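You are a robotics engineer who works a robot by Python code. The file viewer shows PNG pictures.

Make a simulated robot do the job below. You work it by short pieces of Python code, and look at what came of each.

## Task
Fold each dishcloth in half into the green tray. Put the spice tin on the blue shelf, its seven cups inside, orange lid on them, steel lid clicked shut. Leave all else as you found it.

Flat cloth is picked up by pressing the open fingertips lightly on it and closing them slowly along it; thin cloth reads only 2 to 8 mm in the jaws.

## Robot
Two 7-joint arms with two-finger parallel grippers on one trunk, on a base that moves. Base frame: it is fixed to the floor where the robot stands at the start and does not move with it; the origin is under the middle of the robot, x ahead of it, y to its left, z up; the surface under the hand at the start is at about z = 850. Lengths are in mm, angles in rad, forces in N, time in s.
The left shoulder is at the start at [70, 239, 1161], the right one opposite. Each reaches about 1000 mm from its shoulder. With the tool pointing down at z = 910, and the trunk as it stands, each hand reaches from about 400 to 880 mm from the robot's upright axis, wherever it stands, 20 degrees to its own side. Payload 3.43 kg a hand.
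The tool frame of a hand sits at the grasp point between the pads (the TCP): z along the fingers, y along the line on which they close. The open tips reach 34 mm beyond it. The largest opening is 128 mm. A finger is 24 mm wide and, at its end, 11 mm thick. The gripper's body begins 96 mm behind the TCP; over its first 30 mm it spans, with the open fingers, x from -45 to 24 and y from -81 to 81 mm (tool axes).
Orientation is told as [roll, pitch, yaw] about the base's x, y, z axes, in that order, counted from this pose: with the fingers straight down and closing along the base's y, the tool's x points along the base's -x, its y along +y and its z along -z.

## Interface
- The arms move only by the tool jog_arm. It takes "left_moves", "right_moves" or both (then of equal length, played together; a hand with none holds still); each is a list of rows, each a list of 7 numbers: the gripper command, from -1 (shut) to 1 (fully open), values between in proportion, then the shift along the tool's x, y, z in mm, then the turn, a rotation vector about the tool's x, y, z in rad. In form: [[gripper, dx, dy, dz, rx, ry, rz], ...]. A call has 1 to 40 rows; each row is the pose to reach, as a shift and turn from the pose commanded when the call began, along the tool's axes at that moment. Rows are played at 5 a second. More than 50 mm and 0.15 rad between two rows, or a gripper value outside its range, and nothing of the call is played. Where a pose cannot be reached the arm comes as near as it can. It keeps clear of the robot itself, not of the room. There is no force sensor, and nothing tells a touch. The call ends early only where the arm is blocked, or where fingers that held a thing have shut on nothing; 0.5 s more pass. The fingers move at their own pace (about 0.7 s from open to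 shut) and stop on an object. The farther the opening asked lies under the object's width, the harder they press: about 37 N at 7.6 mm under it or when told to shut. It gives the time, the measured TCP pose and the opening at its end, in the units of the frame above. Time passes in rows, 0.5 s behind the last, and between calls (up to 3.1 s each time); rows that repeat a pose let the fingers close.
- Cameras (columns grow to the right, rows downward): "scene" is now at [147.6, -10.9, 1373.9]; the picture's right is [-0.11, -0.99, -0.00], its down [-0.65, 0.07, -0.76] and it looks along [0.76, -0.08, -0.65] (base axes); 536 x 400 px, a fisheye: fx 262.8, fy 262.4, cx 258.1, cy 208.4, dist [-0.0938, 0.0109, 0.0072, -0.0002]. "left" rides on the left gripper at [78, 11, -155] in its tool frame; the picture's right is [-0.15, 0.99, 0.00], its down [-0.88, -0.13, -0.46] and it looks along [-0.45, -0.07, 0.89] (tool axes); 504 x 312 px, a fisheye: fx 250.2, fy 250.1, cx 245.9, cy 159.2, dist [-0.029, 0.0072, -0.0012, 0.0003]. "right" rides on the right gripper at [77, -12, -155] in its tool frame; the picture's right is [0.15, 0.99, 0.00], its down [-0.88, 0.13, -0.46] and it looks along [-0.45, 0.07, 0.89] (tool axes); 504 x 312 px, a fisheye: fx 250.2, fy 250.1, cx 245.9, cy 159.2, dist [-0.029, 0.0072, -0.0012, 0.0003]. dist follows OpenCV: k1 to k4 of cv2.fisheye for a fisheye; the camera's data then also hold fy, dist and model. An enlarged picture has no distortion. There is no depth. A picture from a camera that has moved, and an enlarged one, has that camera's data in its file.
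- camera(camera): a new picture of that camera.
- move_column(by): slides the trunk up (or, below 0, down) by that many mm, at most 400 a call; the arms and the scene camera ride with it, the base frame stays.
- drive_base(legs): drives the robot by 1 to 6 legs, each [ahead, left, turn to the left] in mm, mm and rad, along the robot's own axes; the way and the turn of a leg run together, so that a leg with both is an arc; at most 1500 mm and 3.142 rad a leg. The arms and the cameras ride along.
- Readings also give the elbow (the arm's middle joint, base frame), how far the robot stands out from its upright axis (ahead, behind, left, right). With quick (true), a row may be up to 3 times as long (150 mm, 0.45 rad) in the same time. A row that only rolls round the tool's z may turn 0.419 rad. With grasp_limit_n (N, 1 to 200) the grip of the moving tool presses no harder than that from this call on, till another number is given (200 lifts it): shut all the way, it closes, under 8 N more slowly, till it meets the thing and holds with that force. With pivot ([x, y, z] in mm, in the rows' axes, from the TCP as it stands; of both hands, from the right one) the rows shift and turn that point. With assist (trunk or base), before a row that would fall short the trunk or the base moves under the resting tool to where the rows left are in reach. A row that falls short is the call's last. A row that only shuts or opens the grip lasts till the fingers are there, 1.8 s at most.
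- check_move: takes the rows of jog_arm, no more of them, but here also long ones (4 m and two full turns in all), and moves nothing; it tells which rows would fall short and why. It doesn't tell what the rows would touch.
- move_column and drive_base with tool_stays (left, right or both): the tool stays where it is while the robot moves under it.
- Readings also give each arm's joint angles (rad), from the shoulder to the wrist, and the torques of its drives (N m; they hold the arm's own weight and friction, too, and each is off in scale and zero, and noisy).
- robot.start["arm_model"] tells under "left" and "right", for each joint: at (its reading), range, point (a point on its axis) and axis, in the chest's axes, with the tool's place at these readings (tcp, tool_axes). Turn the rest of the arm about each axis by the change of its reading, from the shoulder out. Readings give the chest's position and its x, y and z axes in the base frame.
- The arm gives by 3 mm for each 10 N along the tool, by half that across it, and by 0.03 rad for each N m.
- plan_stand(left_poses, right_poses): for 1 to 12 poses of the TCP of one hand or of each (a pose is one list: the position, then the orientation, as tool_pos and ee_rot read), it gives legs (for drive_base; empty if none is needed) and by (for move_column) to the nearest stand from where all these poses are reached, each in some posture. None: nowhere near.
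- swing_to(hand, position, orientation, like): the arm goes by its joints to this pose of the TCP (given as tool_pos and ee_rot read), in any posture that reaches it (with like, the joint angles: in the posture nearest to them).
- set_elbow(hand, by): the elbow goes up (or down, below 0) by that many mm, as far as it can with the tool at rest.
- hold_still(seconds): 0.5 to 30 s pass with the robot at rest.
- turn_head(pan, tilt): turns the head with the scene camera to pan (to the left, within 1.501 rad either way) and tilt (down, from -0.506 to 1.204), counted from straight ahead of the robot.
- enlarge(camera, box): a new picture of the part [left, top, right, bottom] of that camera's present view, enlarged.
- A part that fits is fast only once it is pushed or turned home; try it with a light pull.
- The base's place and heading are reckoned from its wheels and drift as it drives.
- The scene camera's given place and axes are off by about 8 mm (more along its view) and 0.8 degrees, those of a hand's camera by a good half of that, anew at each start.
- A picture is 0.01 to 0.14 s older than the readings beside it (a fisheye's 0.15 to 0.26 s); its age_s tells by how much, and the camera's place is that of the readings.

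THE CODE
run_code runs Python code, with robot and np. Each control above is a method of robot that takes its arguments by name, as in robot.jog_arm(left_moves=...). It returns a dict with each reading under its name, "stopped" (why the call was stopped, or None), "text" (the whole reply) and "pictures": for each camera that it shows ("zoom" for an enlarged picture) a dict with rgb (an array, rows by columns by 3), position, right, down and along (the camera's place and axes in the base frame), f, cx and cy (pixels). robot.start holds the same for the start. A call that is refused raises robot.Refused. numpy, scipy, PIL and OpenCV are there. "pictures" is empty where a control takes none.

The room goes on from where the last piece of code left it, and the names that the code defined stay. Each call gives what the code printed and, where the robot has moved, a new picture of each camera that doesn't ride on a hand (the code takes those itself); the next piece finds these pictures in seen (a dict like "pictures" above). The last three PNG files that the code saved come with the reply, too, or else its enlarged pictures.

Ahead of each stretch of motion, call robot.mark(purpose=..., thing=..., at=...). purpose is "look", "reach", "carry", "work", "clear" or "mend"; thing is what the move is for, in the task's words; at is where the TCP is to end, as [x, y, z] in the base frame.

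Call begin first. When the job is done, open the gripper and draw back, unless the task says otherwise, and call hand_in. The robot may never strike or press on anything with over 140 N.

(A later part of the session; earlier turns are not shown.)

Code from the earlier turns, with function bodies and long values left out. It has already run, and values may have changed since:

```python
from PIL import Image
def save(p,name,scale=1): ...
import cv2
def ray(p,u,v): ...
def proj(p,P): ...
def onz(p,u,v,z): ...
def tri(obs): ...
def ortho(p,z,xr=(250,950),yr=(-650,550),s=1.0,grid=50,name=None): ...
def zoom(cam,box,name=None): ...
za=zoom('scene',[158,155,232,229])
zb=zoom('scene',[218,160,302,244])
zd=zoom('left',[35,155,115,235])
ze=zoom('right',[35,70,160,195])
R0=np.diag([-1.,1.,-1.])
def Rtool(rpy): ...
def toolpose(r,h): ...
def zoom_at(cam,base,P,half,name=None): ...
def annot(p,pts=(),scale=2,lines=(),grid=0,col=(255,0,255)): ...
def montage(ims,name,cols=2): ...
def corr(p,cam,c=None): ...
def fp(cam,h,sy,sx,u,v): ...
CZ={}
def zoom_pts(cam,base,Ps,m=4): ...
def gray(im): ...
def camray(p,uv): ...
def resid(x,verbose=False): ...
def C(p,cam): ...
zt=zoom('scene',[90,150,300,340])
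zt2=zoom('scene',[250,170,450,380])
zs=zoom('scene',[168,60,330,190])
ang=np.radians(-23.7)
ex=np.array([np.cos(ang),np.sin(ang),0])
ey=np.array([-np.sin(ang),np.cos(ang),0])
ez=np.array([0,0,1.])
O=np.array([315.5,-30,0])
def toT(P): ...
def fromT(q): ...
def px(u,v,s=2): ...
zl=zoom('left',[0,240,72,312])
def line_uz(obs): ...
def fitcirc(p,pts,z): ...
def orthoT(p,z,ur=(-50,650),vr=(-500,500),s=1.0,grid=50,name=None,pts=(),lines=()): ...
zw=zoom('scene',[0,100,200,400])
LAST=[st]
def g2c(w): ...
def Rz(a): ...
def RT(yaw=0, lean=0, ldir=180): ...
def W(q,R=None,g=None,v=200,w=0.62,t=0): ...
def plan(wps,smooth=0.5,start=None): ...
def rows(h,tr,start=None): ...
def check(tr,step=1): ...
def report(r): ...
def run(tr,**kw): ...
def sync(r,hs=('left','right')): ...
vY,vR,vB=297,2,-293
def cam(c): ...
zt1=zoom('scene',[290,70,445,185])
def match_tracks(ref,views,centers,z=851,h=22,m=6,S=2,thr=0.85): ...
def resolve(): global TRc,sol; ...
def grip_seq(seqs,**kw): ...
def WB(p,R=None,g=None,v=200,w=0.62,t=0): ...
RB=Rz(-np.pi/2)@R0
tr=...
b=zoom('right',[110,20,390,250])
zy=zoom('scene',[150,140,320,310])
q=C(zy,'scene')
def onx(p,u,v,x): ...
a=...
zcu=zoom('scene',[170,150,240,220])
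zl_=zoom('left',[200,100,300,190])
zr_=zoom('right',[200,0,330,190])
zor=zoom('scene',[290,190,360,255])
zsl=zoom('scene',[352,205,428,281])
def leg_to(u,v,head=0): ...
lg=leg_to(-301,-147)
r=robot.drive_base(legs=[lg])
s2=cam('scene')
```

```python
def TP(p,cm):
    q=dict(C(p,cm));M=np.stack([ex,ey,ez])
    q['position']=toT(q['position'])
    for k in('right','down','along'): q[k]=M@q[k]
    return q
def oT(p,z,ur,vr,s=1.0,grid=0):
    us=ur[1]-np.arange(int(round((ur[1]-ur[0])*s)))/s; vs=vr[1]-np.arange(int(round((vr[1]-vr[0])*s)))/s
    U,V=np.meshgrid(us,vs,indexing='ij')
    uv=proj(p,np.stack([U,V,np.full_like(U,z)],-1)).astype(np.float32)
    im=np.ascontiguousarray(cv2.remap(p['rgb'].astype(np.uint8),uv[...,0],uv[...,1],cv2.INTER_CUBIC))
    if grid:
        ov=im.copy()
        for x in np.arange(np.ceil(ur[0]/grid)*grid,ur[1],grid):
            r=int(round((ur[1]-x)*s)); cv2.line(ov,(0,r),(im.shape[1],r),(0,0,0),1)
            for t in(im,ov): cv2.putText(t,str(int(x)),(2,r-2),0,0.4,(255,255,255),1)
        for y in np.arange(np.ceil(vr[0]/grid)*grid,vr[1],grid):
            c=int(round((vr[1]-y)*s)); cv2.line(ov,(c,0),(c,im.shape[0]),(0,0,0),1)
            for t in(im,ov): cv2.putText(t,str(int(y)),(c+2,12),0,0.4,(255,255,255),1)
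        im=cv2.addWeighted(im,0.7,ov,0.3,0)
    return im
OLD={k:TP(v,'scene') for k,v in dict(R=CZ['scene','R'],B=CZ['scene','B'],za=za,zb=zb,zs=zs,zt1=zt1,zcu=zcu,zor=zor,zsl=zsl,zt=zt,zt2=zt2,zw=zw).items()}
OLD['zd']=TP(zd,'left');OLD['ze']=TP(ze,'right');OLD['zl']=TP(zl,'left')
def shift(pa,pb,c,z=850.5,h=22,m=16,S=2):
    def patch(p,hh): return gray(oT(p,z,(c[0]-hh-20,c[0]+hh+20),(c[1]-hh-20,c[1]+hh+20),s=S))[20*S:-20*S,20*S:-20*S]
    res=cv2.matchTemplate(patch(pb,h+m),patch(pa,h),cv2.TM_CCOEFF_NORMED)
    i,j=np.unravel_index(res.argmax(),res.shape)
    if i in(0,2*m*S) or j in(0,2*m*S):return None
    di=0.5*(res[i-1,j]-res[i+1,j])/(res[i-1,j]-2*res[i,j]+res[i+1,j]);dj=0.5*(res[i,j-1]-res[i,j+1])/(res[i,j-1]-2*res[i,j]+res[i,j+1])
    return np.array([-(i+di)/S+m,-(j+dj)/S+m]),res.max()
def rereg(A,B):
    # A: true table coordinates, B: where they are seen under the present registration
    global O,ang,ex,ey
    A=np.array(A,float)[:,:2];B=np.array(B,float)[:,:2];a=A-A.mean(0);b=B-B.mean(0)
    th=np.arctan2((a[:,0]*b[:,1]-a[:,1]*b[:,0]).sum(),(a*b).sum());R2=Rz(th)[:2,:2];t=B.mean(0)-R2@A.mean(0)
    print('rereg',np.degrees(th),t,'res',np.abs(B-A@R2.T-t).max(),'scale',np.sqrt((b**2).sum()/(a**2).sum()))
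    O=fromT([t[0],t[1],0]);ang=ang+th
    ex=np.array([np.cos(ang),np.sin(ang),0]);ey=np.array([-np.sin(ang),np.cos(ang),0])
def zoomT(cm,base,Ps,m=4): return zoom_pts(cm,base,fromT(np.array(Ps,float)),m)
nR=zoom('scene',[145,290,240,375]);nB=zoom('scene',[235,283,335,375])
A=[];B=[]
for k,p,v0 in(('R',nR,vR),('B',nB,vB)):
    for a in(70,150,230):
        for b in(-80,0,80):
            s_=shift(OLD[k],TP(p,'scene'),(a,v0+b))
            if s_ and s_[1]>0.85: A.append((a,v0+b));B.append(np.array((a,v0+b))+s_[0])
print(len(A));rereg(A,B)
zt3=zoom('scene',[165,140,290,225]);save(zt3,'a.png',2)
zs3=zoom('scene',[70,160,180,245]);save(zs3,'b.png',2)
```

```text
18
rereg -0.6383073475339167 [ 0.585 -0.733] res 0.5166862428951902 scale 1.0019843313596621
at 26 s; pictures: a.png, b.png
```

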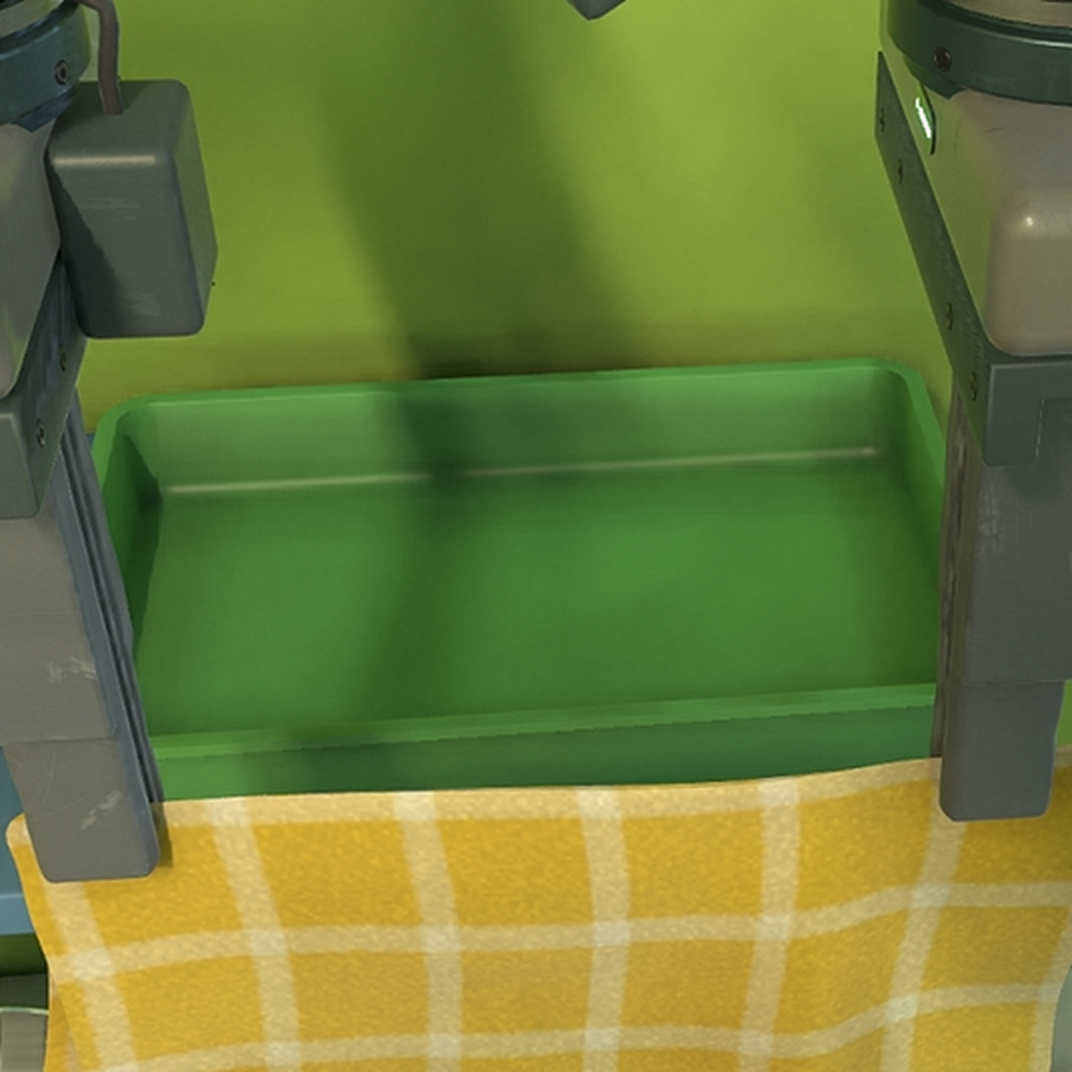

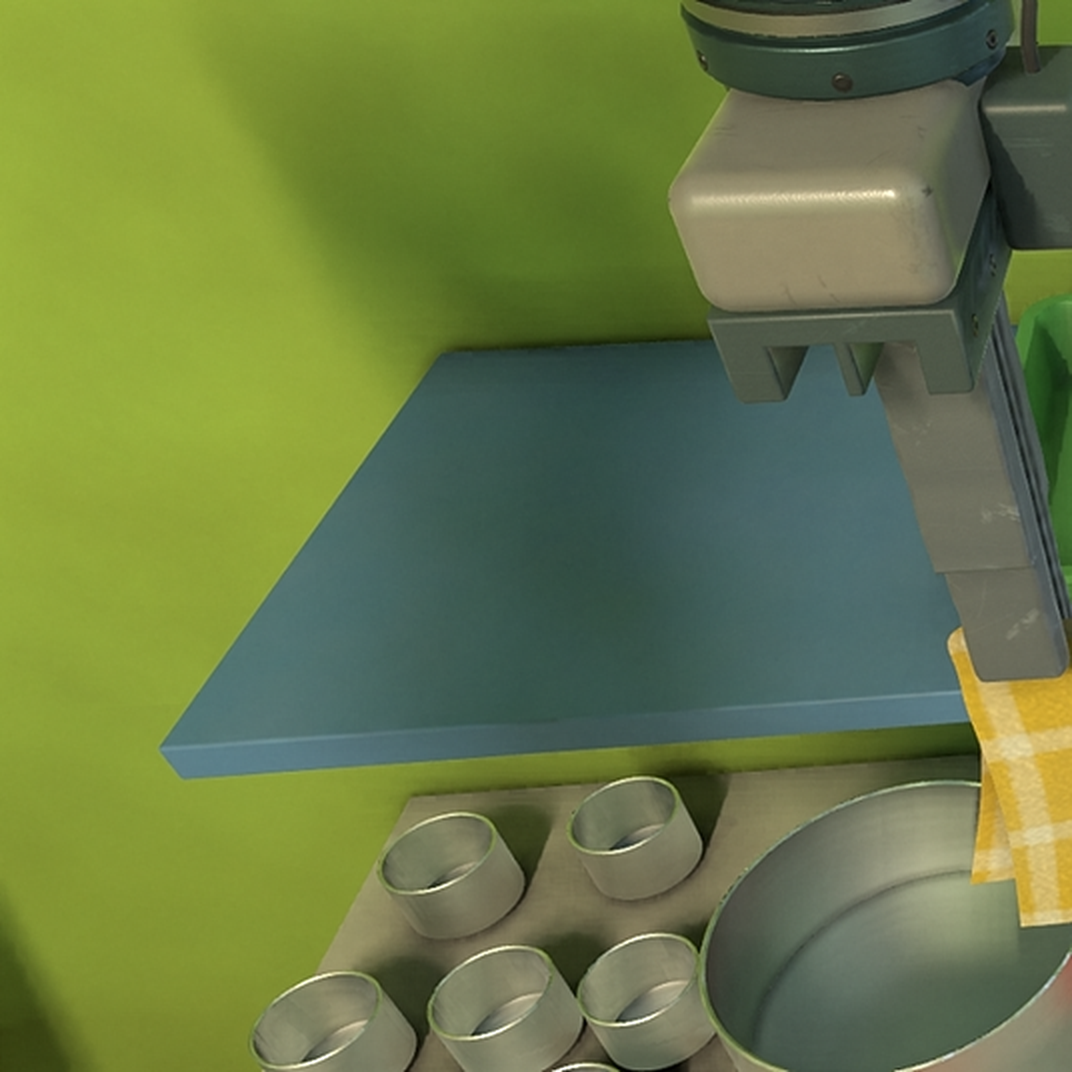

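```python
qs=TP(zs3,'scene');qt=TP(zt3,'scene')
print('shelf FL top',tri([(qs,*px(160,747)),(OLD['zs'],*px(114,553))]))
print('shelf FL bot',tri([(qs,*px(183,779)),(OLD['zs'],*px(122,595))]))
print('shelf BL',tri([(qs,*px(443,352)),(OLD['zs'],*px(380,382))]))
def luz(obs):
    A=[];b=[]
    for p,u,v in obs:
        d=ray(p,*px(u,v));n=np.array([-d[2],d[0]]);n/=np.linalg.norm(n);A.append(n);b.append(n@p['position'][[0,2]])
    x=np.linalg.lstsq(np.array(A),np.array(b),rcond=None)[0];return x,np.array(A)@x-b
print('tray back rim outer',luz([(qt,300,387),(qt,800,362),(OLD['zt1'],200,502),(OLD['zt1'],600,540)]))
print('tray front rim inner',luz([(qt,200,733),(qt,900,686),(OLD['zt1'],180,619),(OLD['zt1'],700,681)]))
print('tray back floor hl',luz([(qt,200,489),(qt,850,452),(OLD['zt1'],160,566),(OLD['zt1'],600,615)]))
montage([Image.fromarray(oT(qt,1203,(320,640),(-350,50),s=1.6,grid=50)),Image.fromarray(oT(OLD['zt1'],1203,(320,640),(-350,50),s=1.6,grid=50)),Image.fromarray(oT(qt,1163,(320,640),(-350,50),s=1.6,grid=50)),Image.fromarray(oT(OLD['zt1'],1163,(320,640),(-350,50),s=1.6,grid=50))],'a.png')
```

```text
shelf FL top (array([ 329.706,  307.226, 1159.111]), [0.16139766727418273, 0.16139766727425073])
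shelf FL bot (array([ 329.833,  307.965, 1141.419]), [0.3457737562817459, 0.3457737562816319])
shelf BL (array([ 601.222,  309.661, 1157.115]), [0.14480436327139148, 0.14480436327100082])
tray back rim outer (array([ 553.578, 1202.06 ]), array([ 0.327, -0.332,  0.662, -0.657]))
tray front rim inner (array([ 351.32 , 1202.248]), array([ 0.5  , -0.505,  0.576, -0.571]))
tray back floor hl (array([ 542.525, 1166.307]), array([ 0.737, -0.743,  0.421, -0.415]))
at 26 s; pictures: a.png
```

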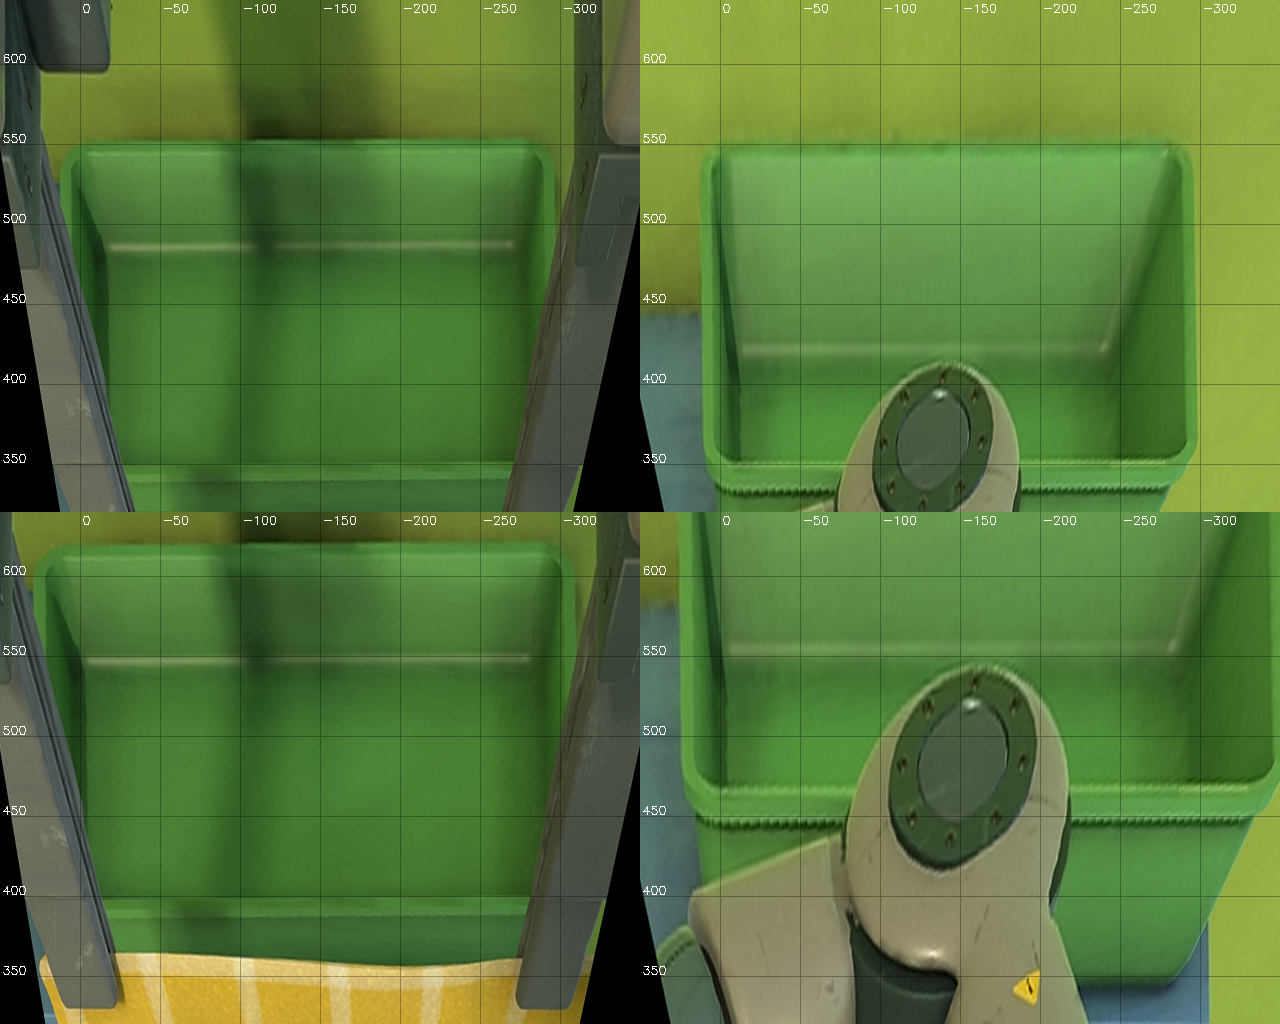

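```python
def tipW(q,R,g=None,**kw):
    w=W(q,R,g,**kw);w['p']=w['p']-34*R[:,2];return w
def both(pts,vc,half=100,**kw):
    return {h:[tipW([u,vc+s*half,z],RT(-90,ln),g,**k) for u,z,ln,g,k in pts] for h,s in(('left',1),('right',-1))}
def lay(vc,dz=0,du=0):
    return [(300,1342+dz,10,None,dict(v=170)),(500+du,1342+dz,28,None,dict(v=170)),(527+du,1325+dz,28,None,dict(v=90)),(527+du,1290+dz,28,None,dict(v=70)),
            (500+du,1270+dz,28,None,dict(v=60)),(445+du,1222+dz,28,None,dict(v=70)),(395+du,1183+dz,28,None,dict(v=60))]
tr=plan(both(lay(-146.5),-146.5),smooth=0.4)
print(len(tr['left']));check(tr)
robot.mark(purpose='work',thing='yellow dishcloth',at=tr['left'][-1][0].tolist())
r=run(tr)
a=cam('left');b=cam('right');montage([annot(a,scale=1.4),annot(b,scale=1.4)],'a.png')
save(zoom('scene',[160,130,300,235]),'b.png',2)
```

```text
29
every row is in reach
left T [ 378.8  -48.5 1213.4] err [-0.2 -2.   0.4] rot err [ 0.002 -0.001  0.003] grip 2.5 elbow [ 159.  274. 1431.] q [1.649, 0.524, -1.614, 1.88, 1.148, -1.45, -0.175]
right T [ 378.3 -248.  1212.9] err [-0.7 -1.5 -0.1] rot err [ 0.004 -0.002  0.001] grip 2.2 elbow [ 156. -570. 1443.] q [1.682, 0.504, -1.66, 1.869, -1.974, 1.41, -0.162]
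t 32.6 chest [-293.2 -149.5 1401.5]
at 33 s; pictures: scene, a.png, b.png
```

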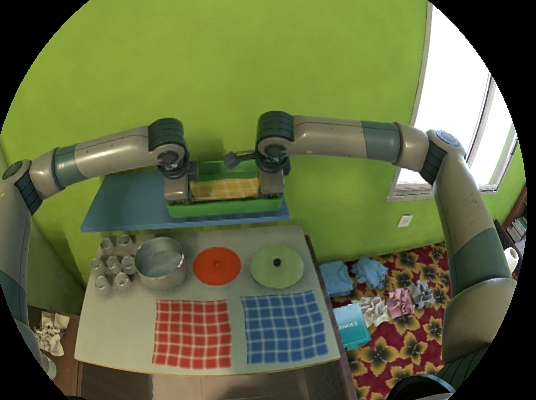

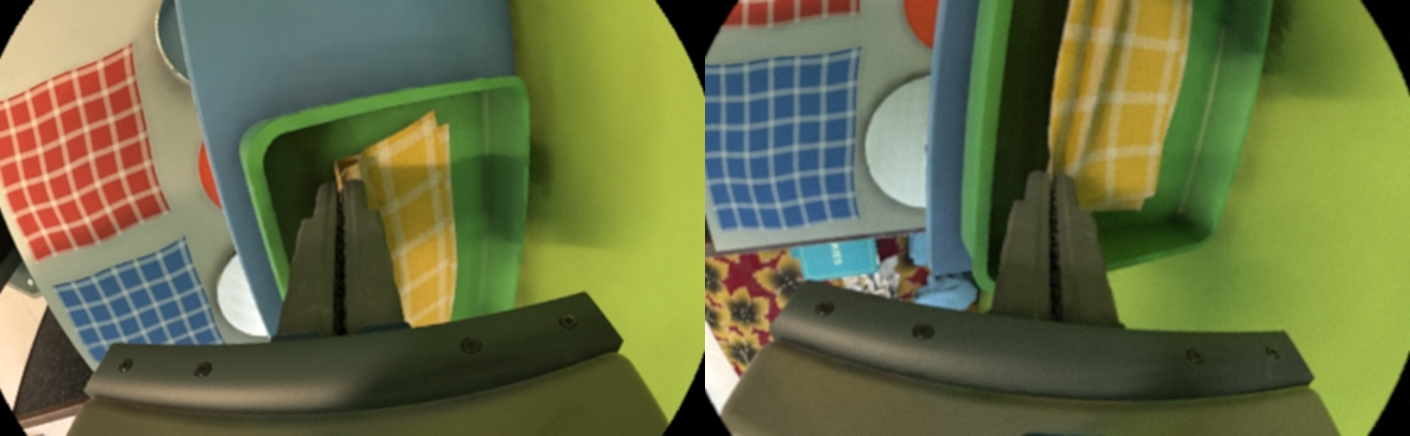

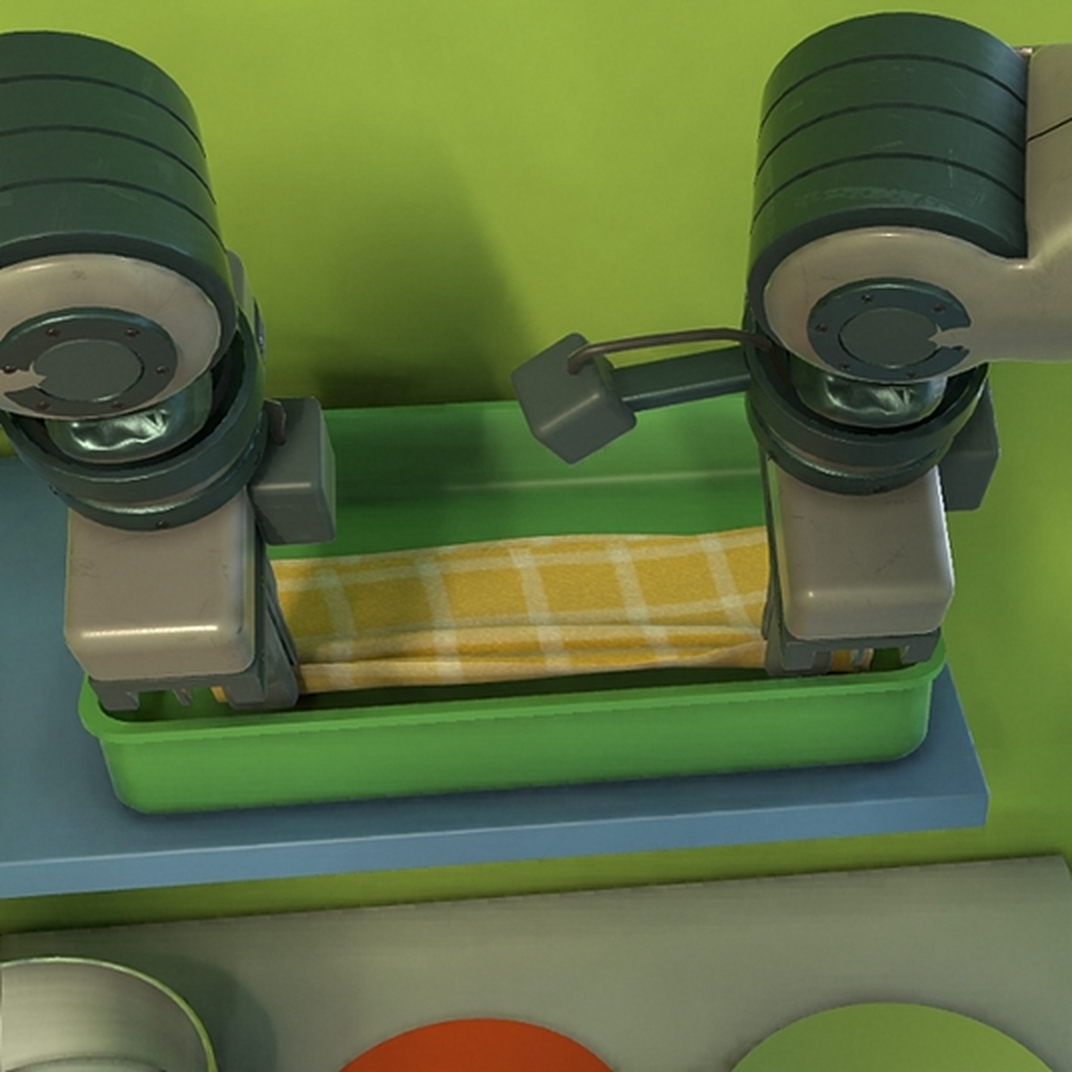

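```python
zl_=zoom('left',[215,60,345,240]);zr_=zoom('right',[215,0,370,170]);zs_=zoom('scene',[170,150,295,225])
montage([annot(zl_,scale=1.5),annot(zr_,scale=1.5)],'a.png')
montage([Image.fromarray(oT(TP(p,c),1164,(330,570),(-310,30),s=2,grid=25)) for p,c in((zl_,'left'),(zr_,'right'),(zs_,'scene'))],'b.png')
```

```text
at 33 s; pictures: a.png, b.png
```

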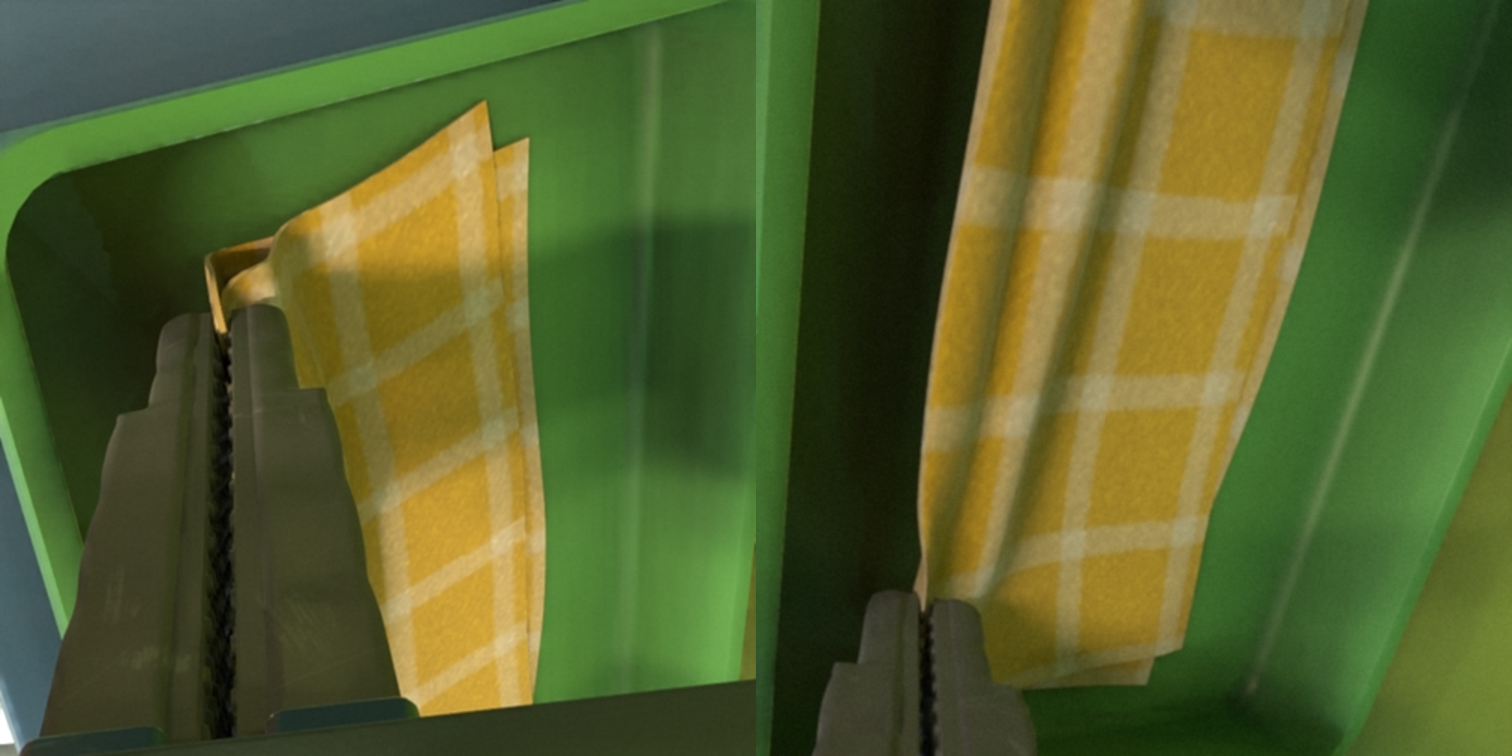

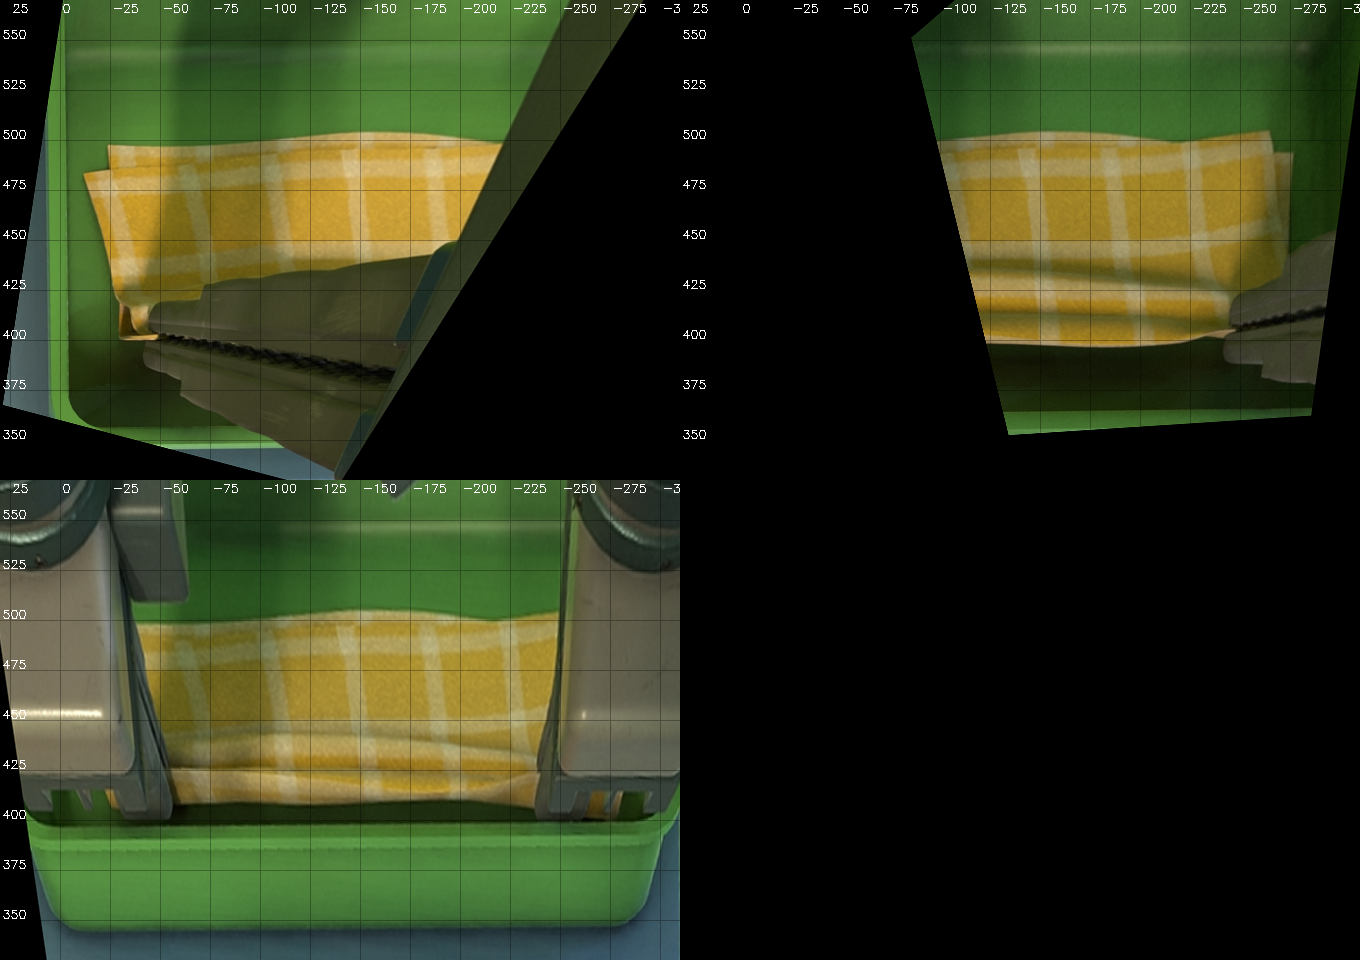

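```python
def release(dz=0,du=0):
    return [(395+du,1183+dz,28,14,dict(t=0.2)),(394+du,1183+dz,28,14,dict(t=0.5)),(383+du,1191+dz,28,14,dict(v=35)),(360+du,1236+dz,28,14,dict(v=90)),(240,1270,20,50,dict(v=180))]
tr=plan(both(release(),-146.5),smooth=0.3)
robot.mark(purpose='clear',thing='yellow dishcloth',at=tr['left'][-1][0].tolist())
r=run(tr)
def trayview():
    zs_=zoom('scene',[165,145,295,230]);zl_=zoom('left',[290,100,440,260]);zr_=zoom('right',[300,20,470,200])
    montage([annot(zs_,scale=1.4),annot(zl_,scale=1.4),annot(zr_,scale=1.4),Image.fromarray(oT(TP(zs_,'scene'),1165,(330,570),(-310,30),s=2.1,grid=25))],'a.png')
trayview()
```

```text
left T [ 227.2  -49.  1301.9] err [-1.2 -2.5 -0. ] rot err [ 0.001 -0.003 -0.001] grip 49.7 elbow [ 140.  287. 1499.] q [1.819, 0.56, -1.482, 2.203, 1.517, -1.655, 0.068]
right T [ 227.7 -248.8 1302.1] err [-0.7 -2.3  0.2] rot err [-0.003 -0.001  0.003] grip 50.0 elbow [ 135. -587. 1512.] q [1.857, 0.546, -1.529, 2.192, -1.616, 1.607, 0.065]
t 36.9 chest [-294.  -149.6 1402.3]
at 37 s; pictures: scene, a.png
```

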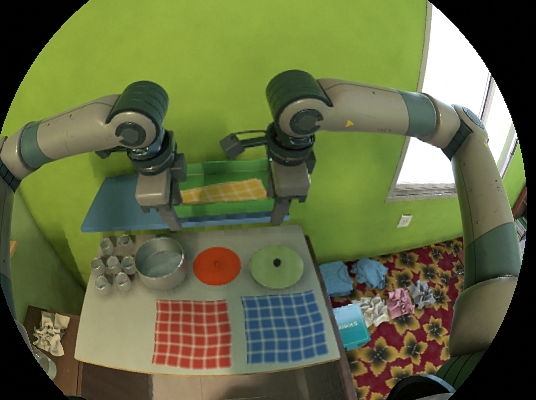

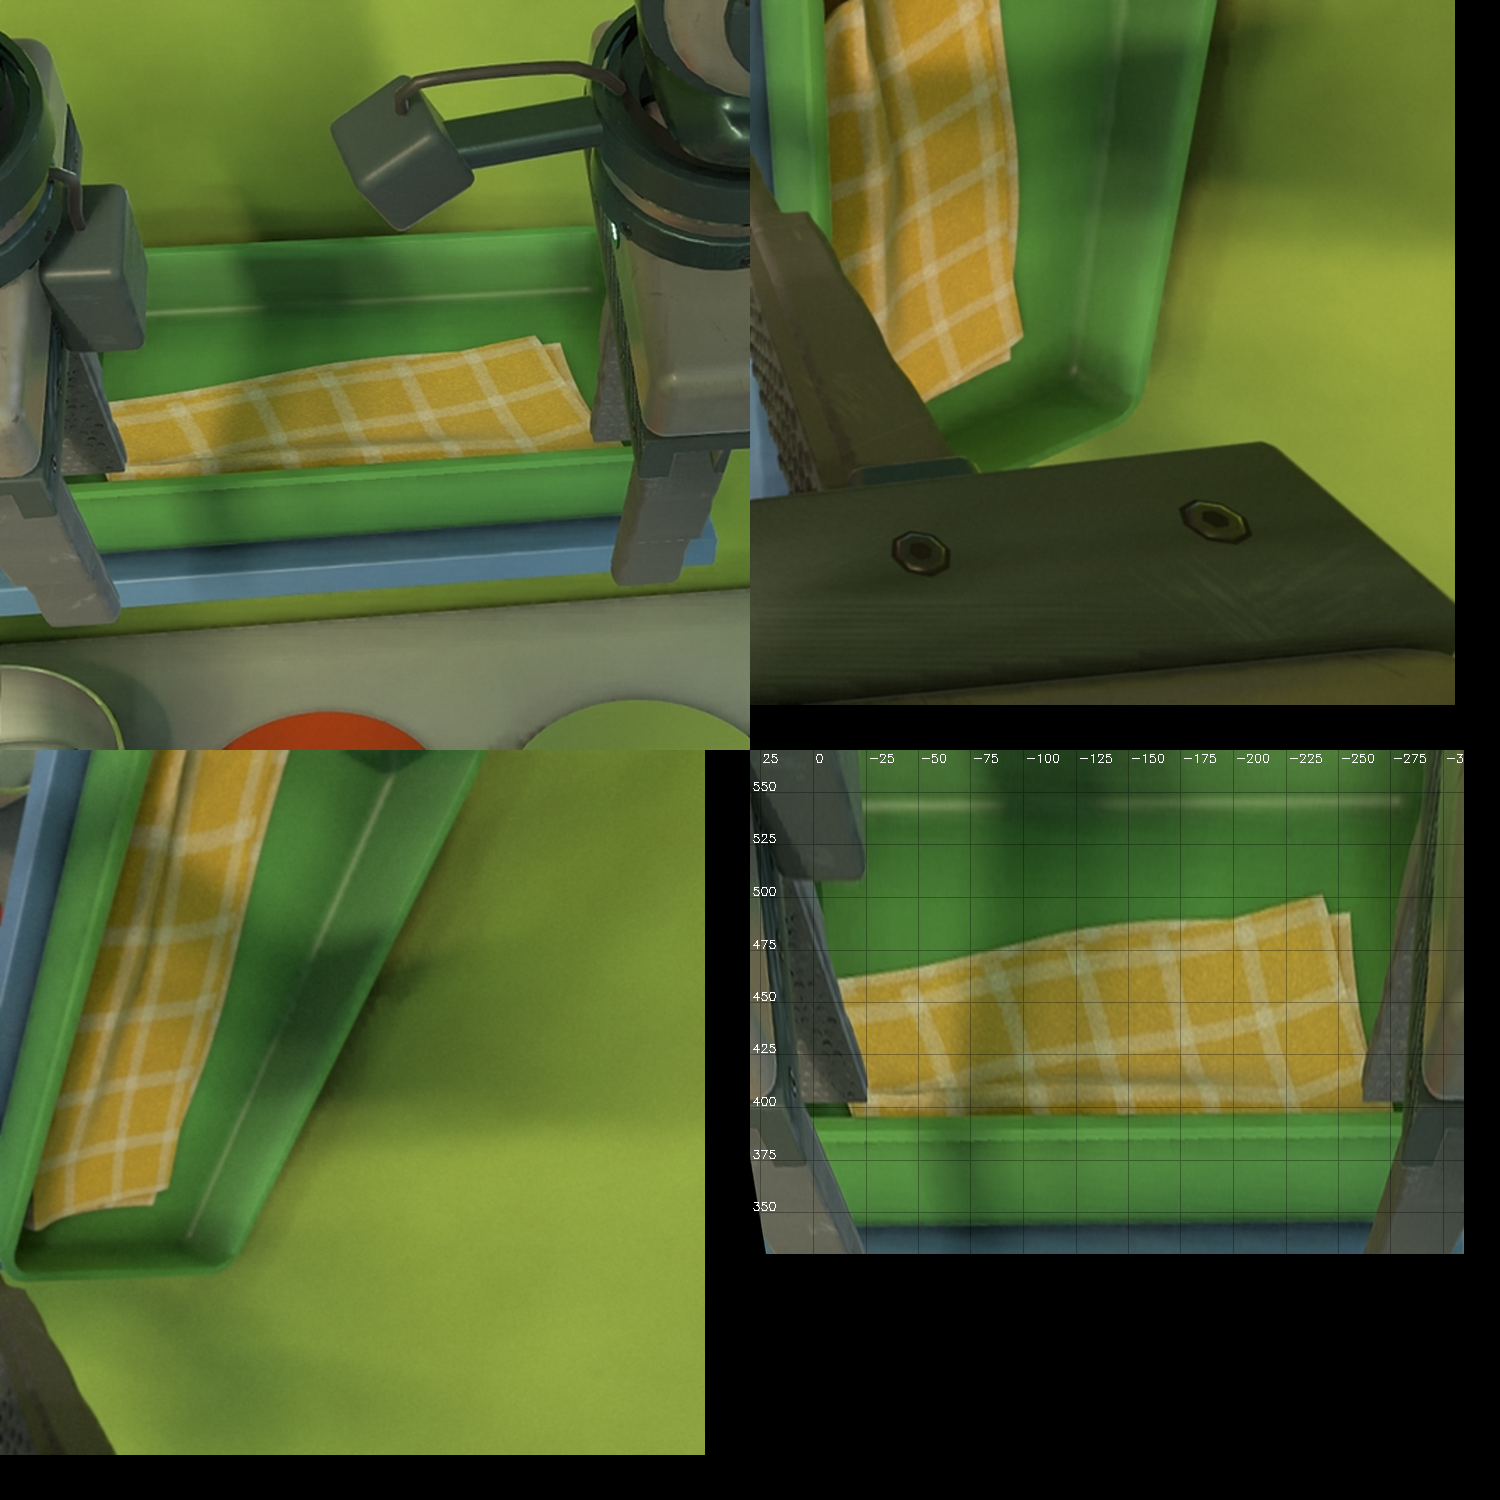

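```python
zl_=zoom('left',[280,50,420,190]);zr_=zoom('right',[300,0,420,120]);zr2=zoom('right',[290,60,410,180])
montage([annot(zl_,scale=2)],'a.png',1)
montage([annot(zr_,scale=1.5),annot(zr2,scale=1.5)],'b.png')
montage([Image.fromarray(oT(TP(zl_,'left'),1165,(300,570),(-310,30),s=2.1,grid=25))],'c.png',1)
```

```text
at 37 s; pictures: a.png, b.png, c.png
```

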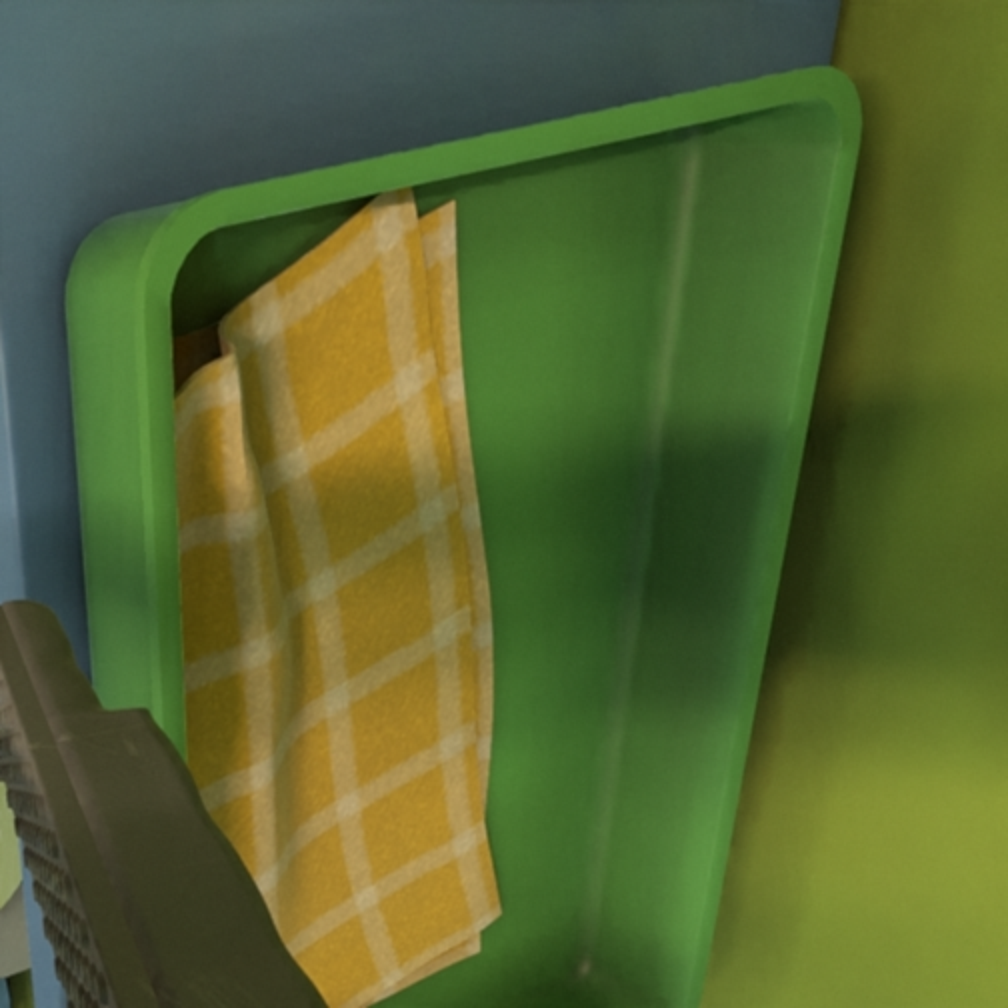

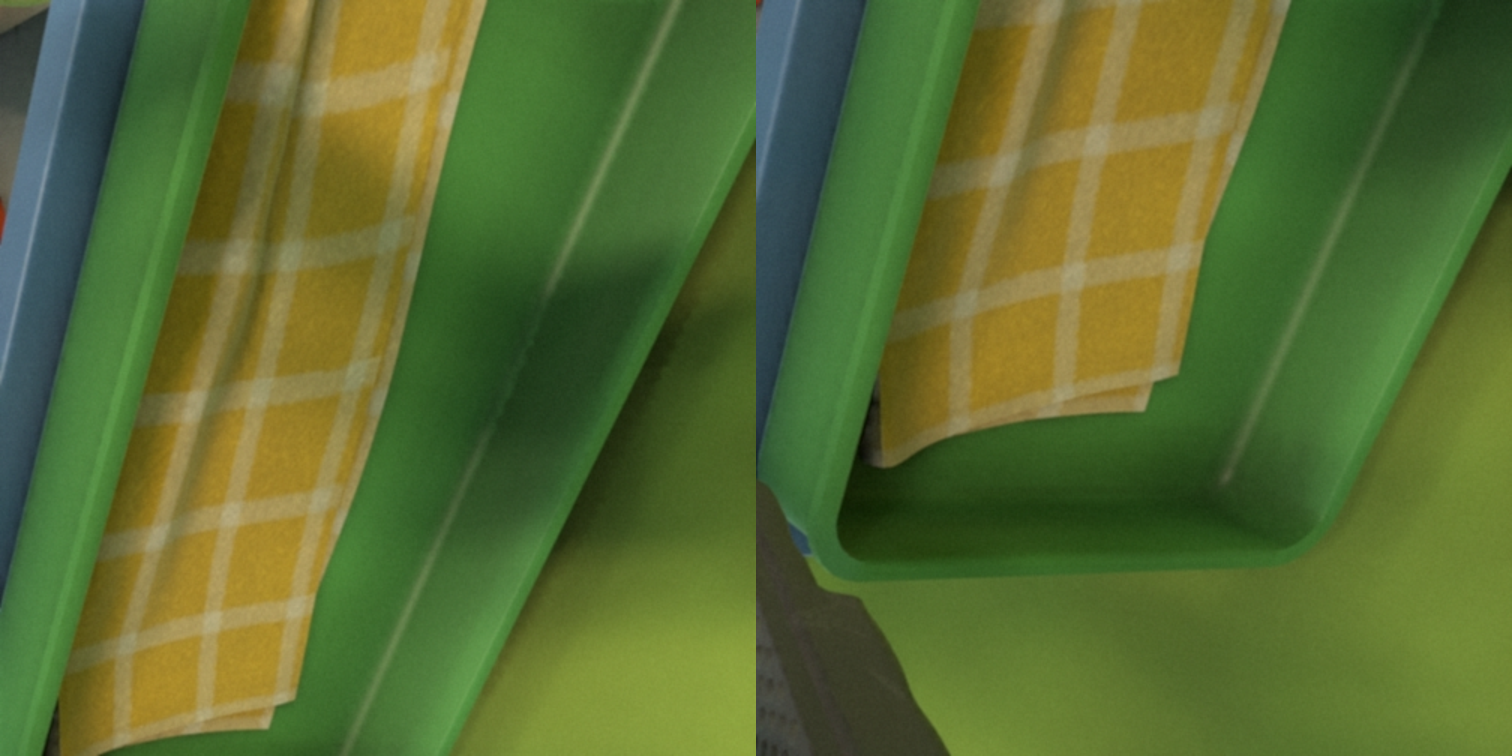

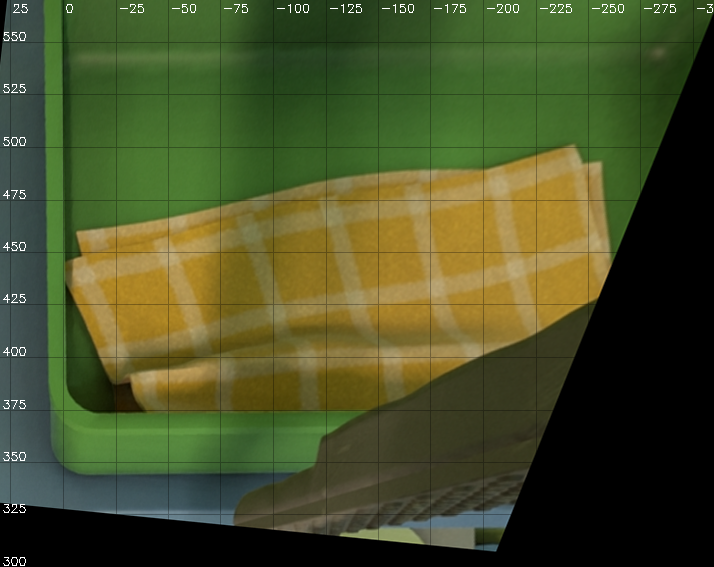

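```python
tr=plan({'left':[tipW([400,-48,1255],RT(-90,4),0,v=180),tipW([428,-48,1190],RT(-90,0),0,v=100)]},smooth=0.5)
check(tr)
robot.mark(purpose='mend',thing='yellow dishcloth',at=tr['left'][-1][0].tolist())
r=run(tr)
zl_=zoom('left',[170,70,330,230]);zs_=zoom('scene',[165,145,295,230])
montage([annot(zl_,scale=1.5),annot(zs_,scale=1.4)],'a.png')
montage([Image.fromarray(oT(TP(zl_,'left'),1165,(300,570),(-310,30),s=2.1,grid=25))],'c.png',1)
```

```text
every row is in reach
left T [ 426.5  -51.1 1225. ] err [-1.5 -3.1  1. ] rot err [ 0.003 -0.006 -0.004] grip 0.0 elbow [ 187.  193. 1436.] q [1.649, 0.325, -1.536, 1.227, 1.611, -1.651, -0.665]
right T [ 227.7 -249.2 1302.1] err [-0.7 -2.7  0.2] rot err [-0.003 -0.003  0.003] grip 50.0 elbow [ 134. -587. 1512.] q [1.859, 0.546, -1.527, 2.194, -1.614, 1.609, 0.066]
t 39.4 chest [-293.1 -149.9 1401.5]
at 39 s; pictures: scene, a.png, c.png
```

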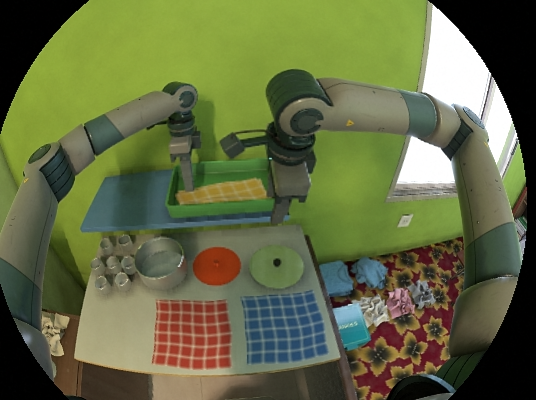

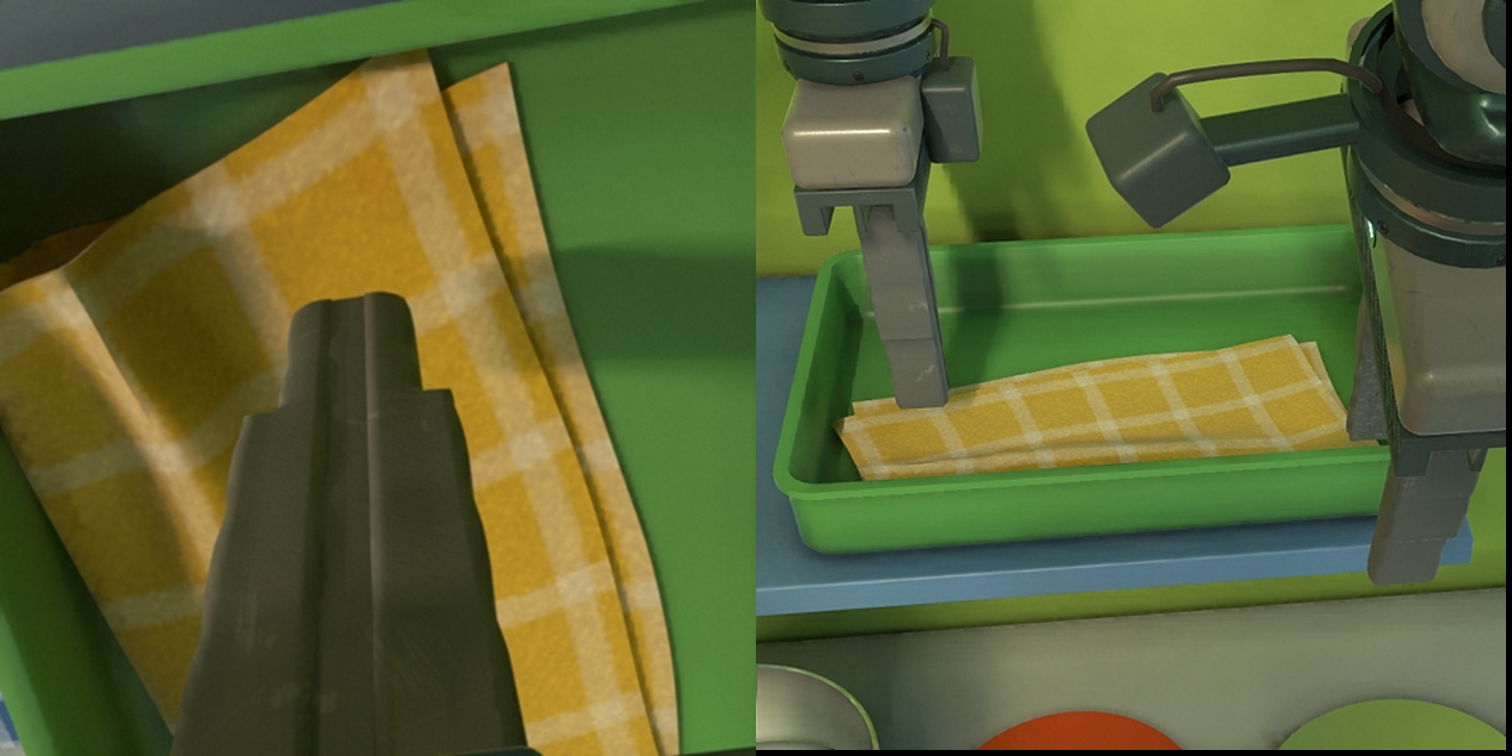

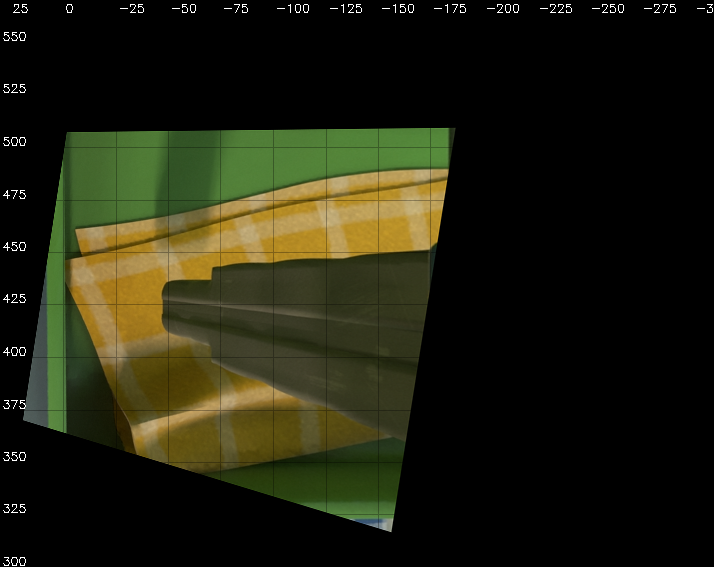

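```python
tr=plan({'left':[tipW([430,-46,1172],RT(-90,0),0,v=60),tipW([430,-46,1163.5],RT(-90,0),0,v=25)]},smooth=0.3)
r0_=LAST[0];r=run(tr);print(r['left_joint torques'],r0_['left_joint torques'])
zl_=zoom('left',[170,70,330,230]);zr_=zoom('right',[290,0,420,130])
montage([annot(zl_,scale=1.5),annot(zoom('scene',[165,160,225,220]),scale=1.4)],'a.png')
```

```text
left T [ 428.9  -49.3 1200.4] err [-1.1 -3.3  2.9] rot err [ 0.002 -0.008 -0.002] grip 0.0 elbow [ 188.  194. 1421.] q [1.614, 0.328, -1.543, 1.225, 1.583, -1.621, -0.668]
right T [ 227.2 -249.2 1302.3] err [-1.1 -2.7  0.4] rot err [-0.003 -0.003  0.003] grip 50.0 elbow [ 134. -587. 1512.] q [1.859, 0.546, -1.529, 2.194, -1.614, 1.609, 0.066]
t 40.7 chest [-293.7 -150.  1401.6]
[29.46, -0.45, 8.5, -0.71, 1.09, 0.02, -0.4] [32.04, -1.42, 9.59, -1.63, 0.84, 0.13, -0.46]
at 41 s; pictures: scene, a.png
```

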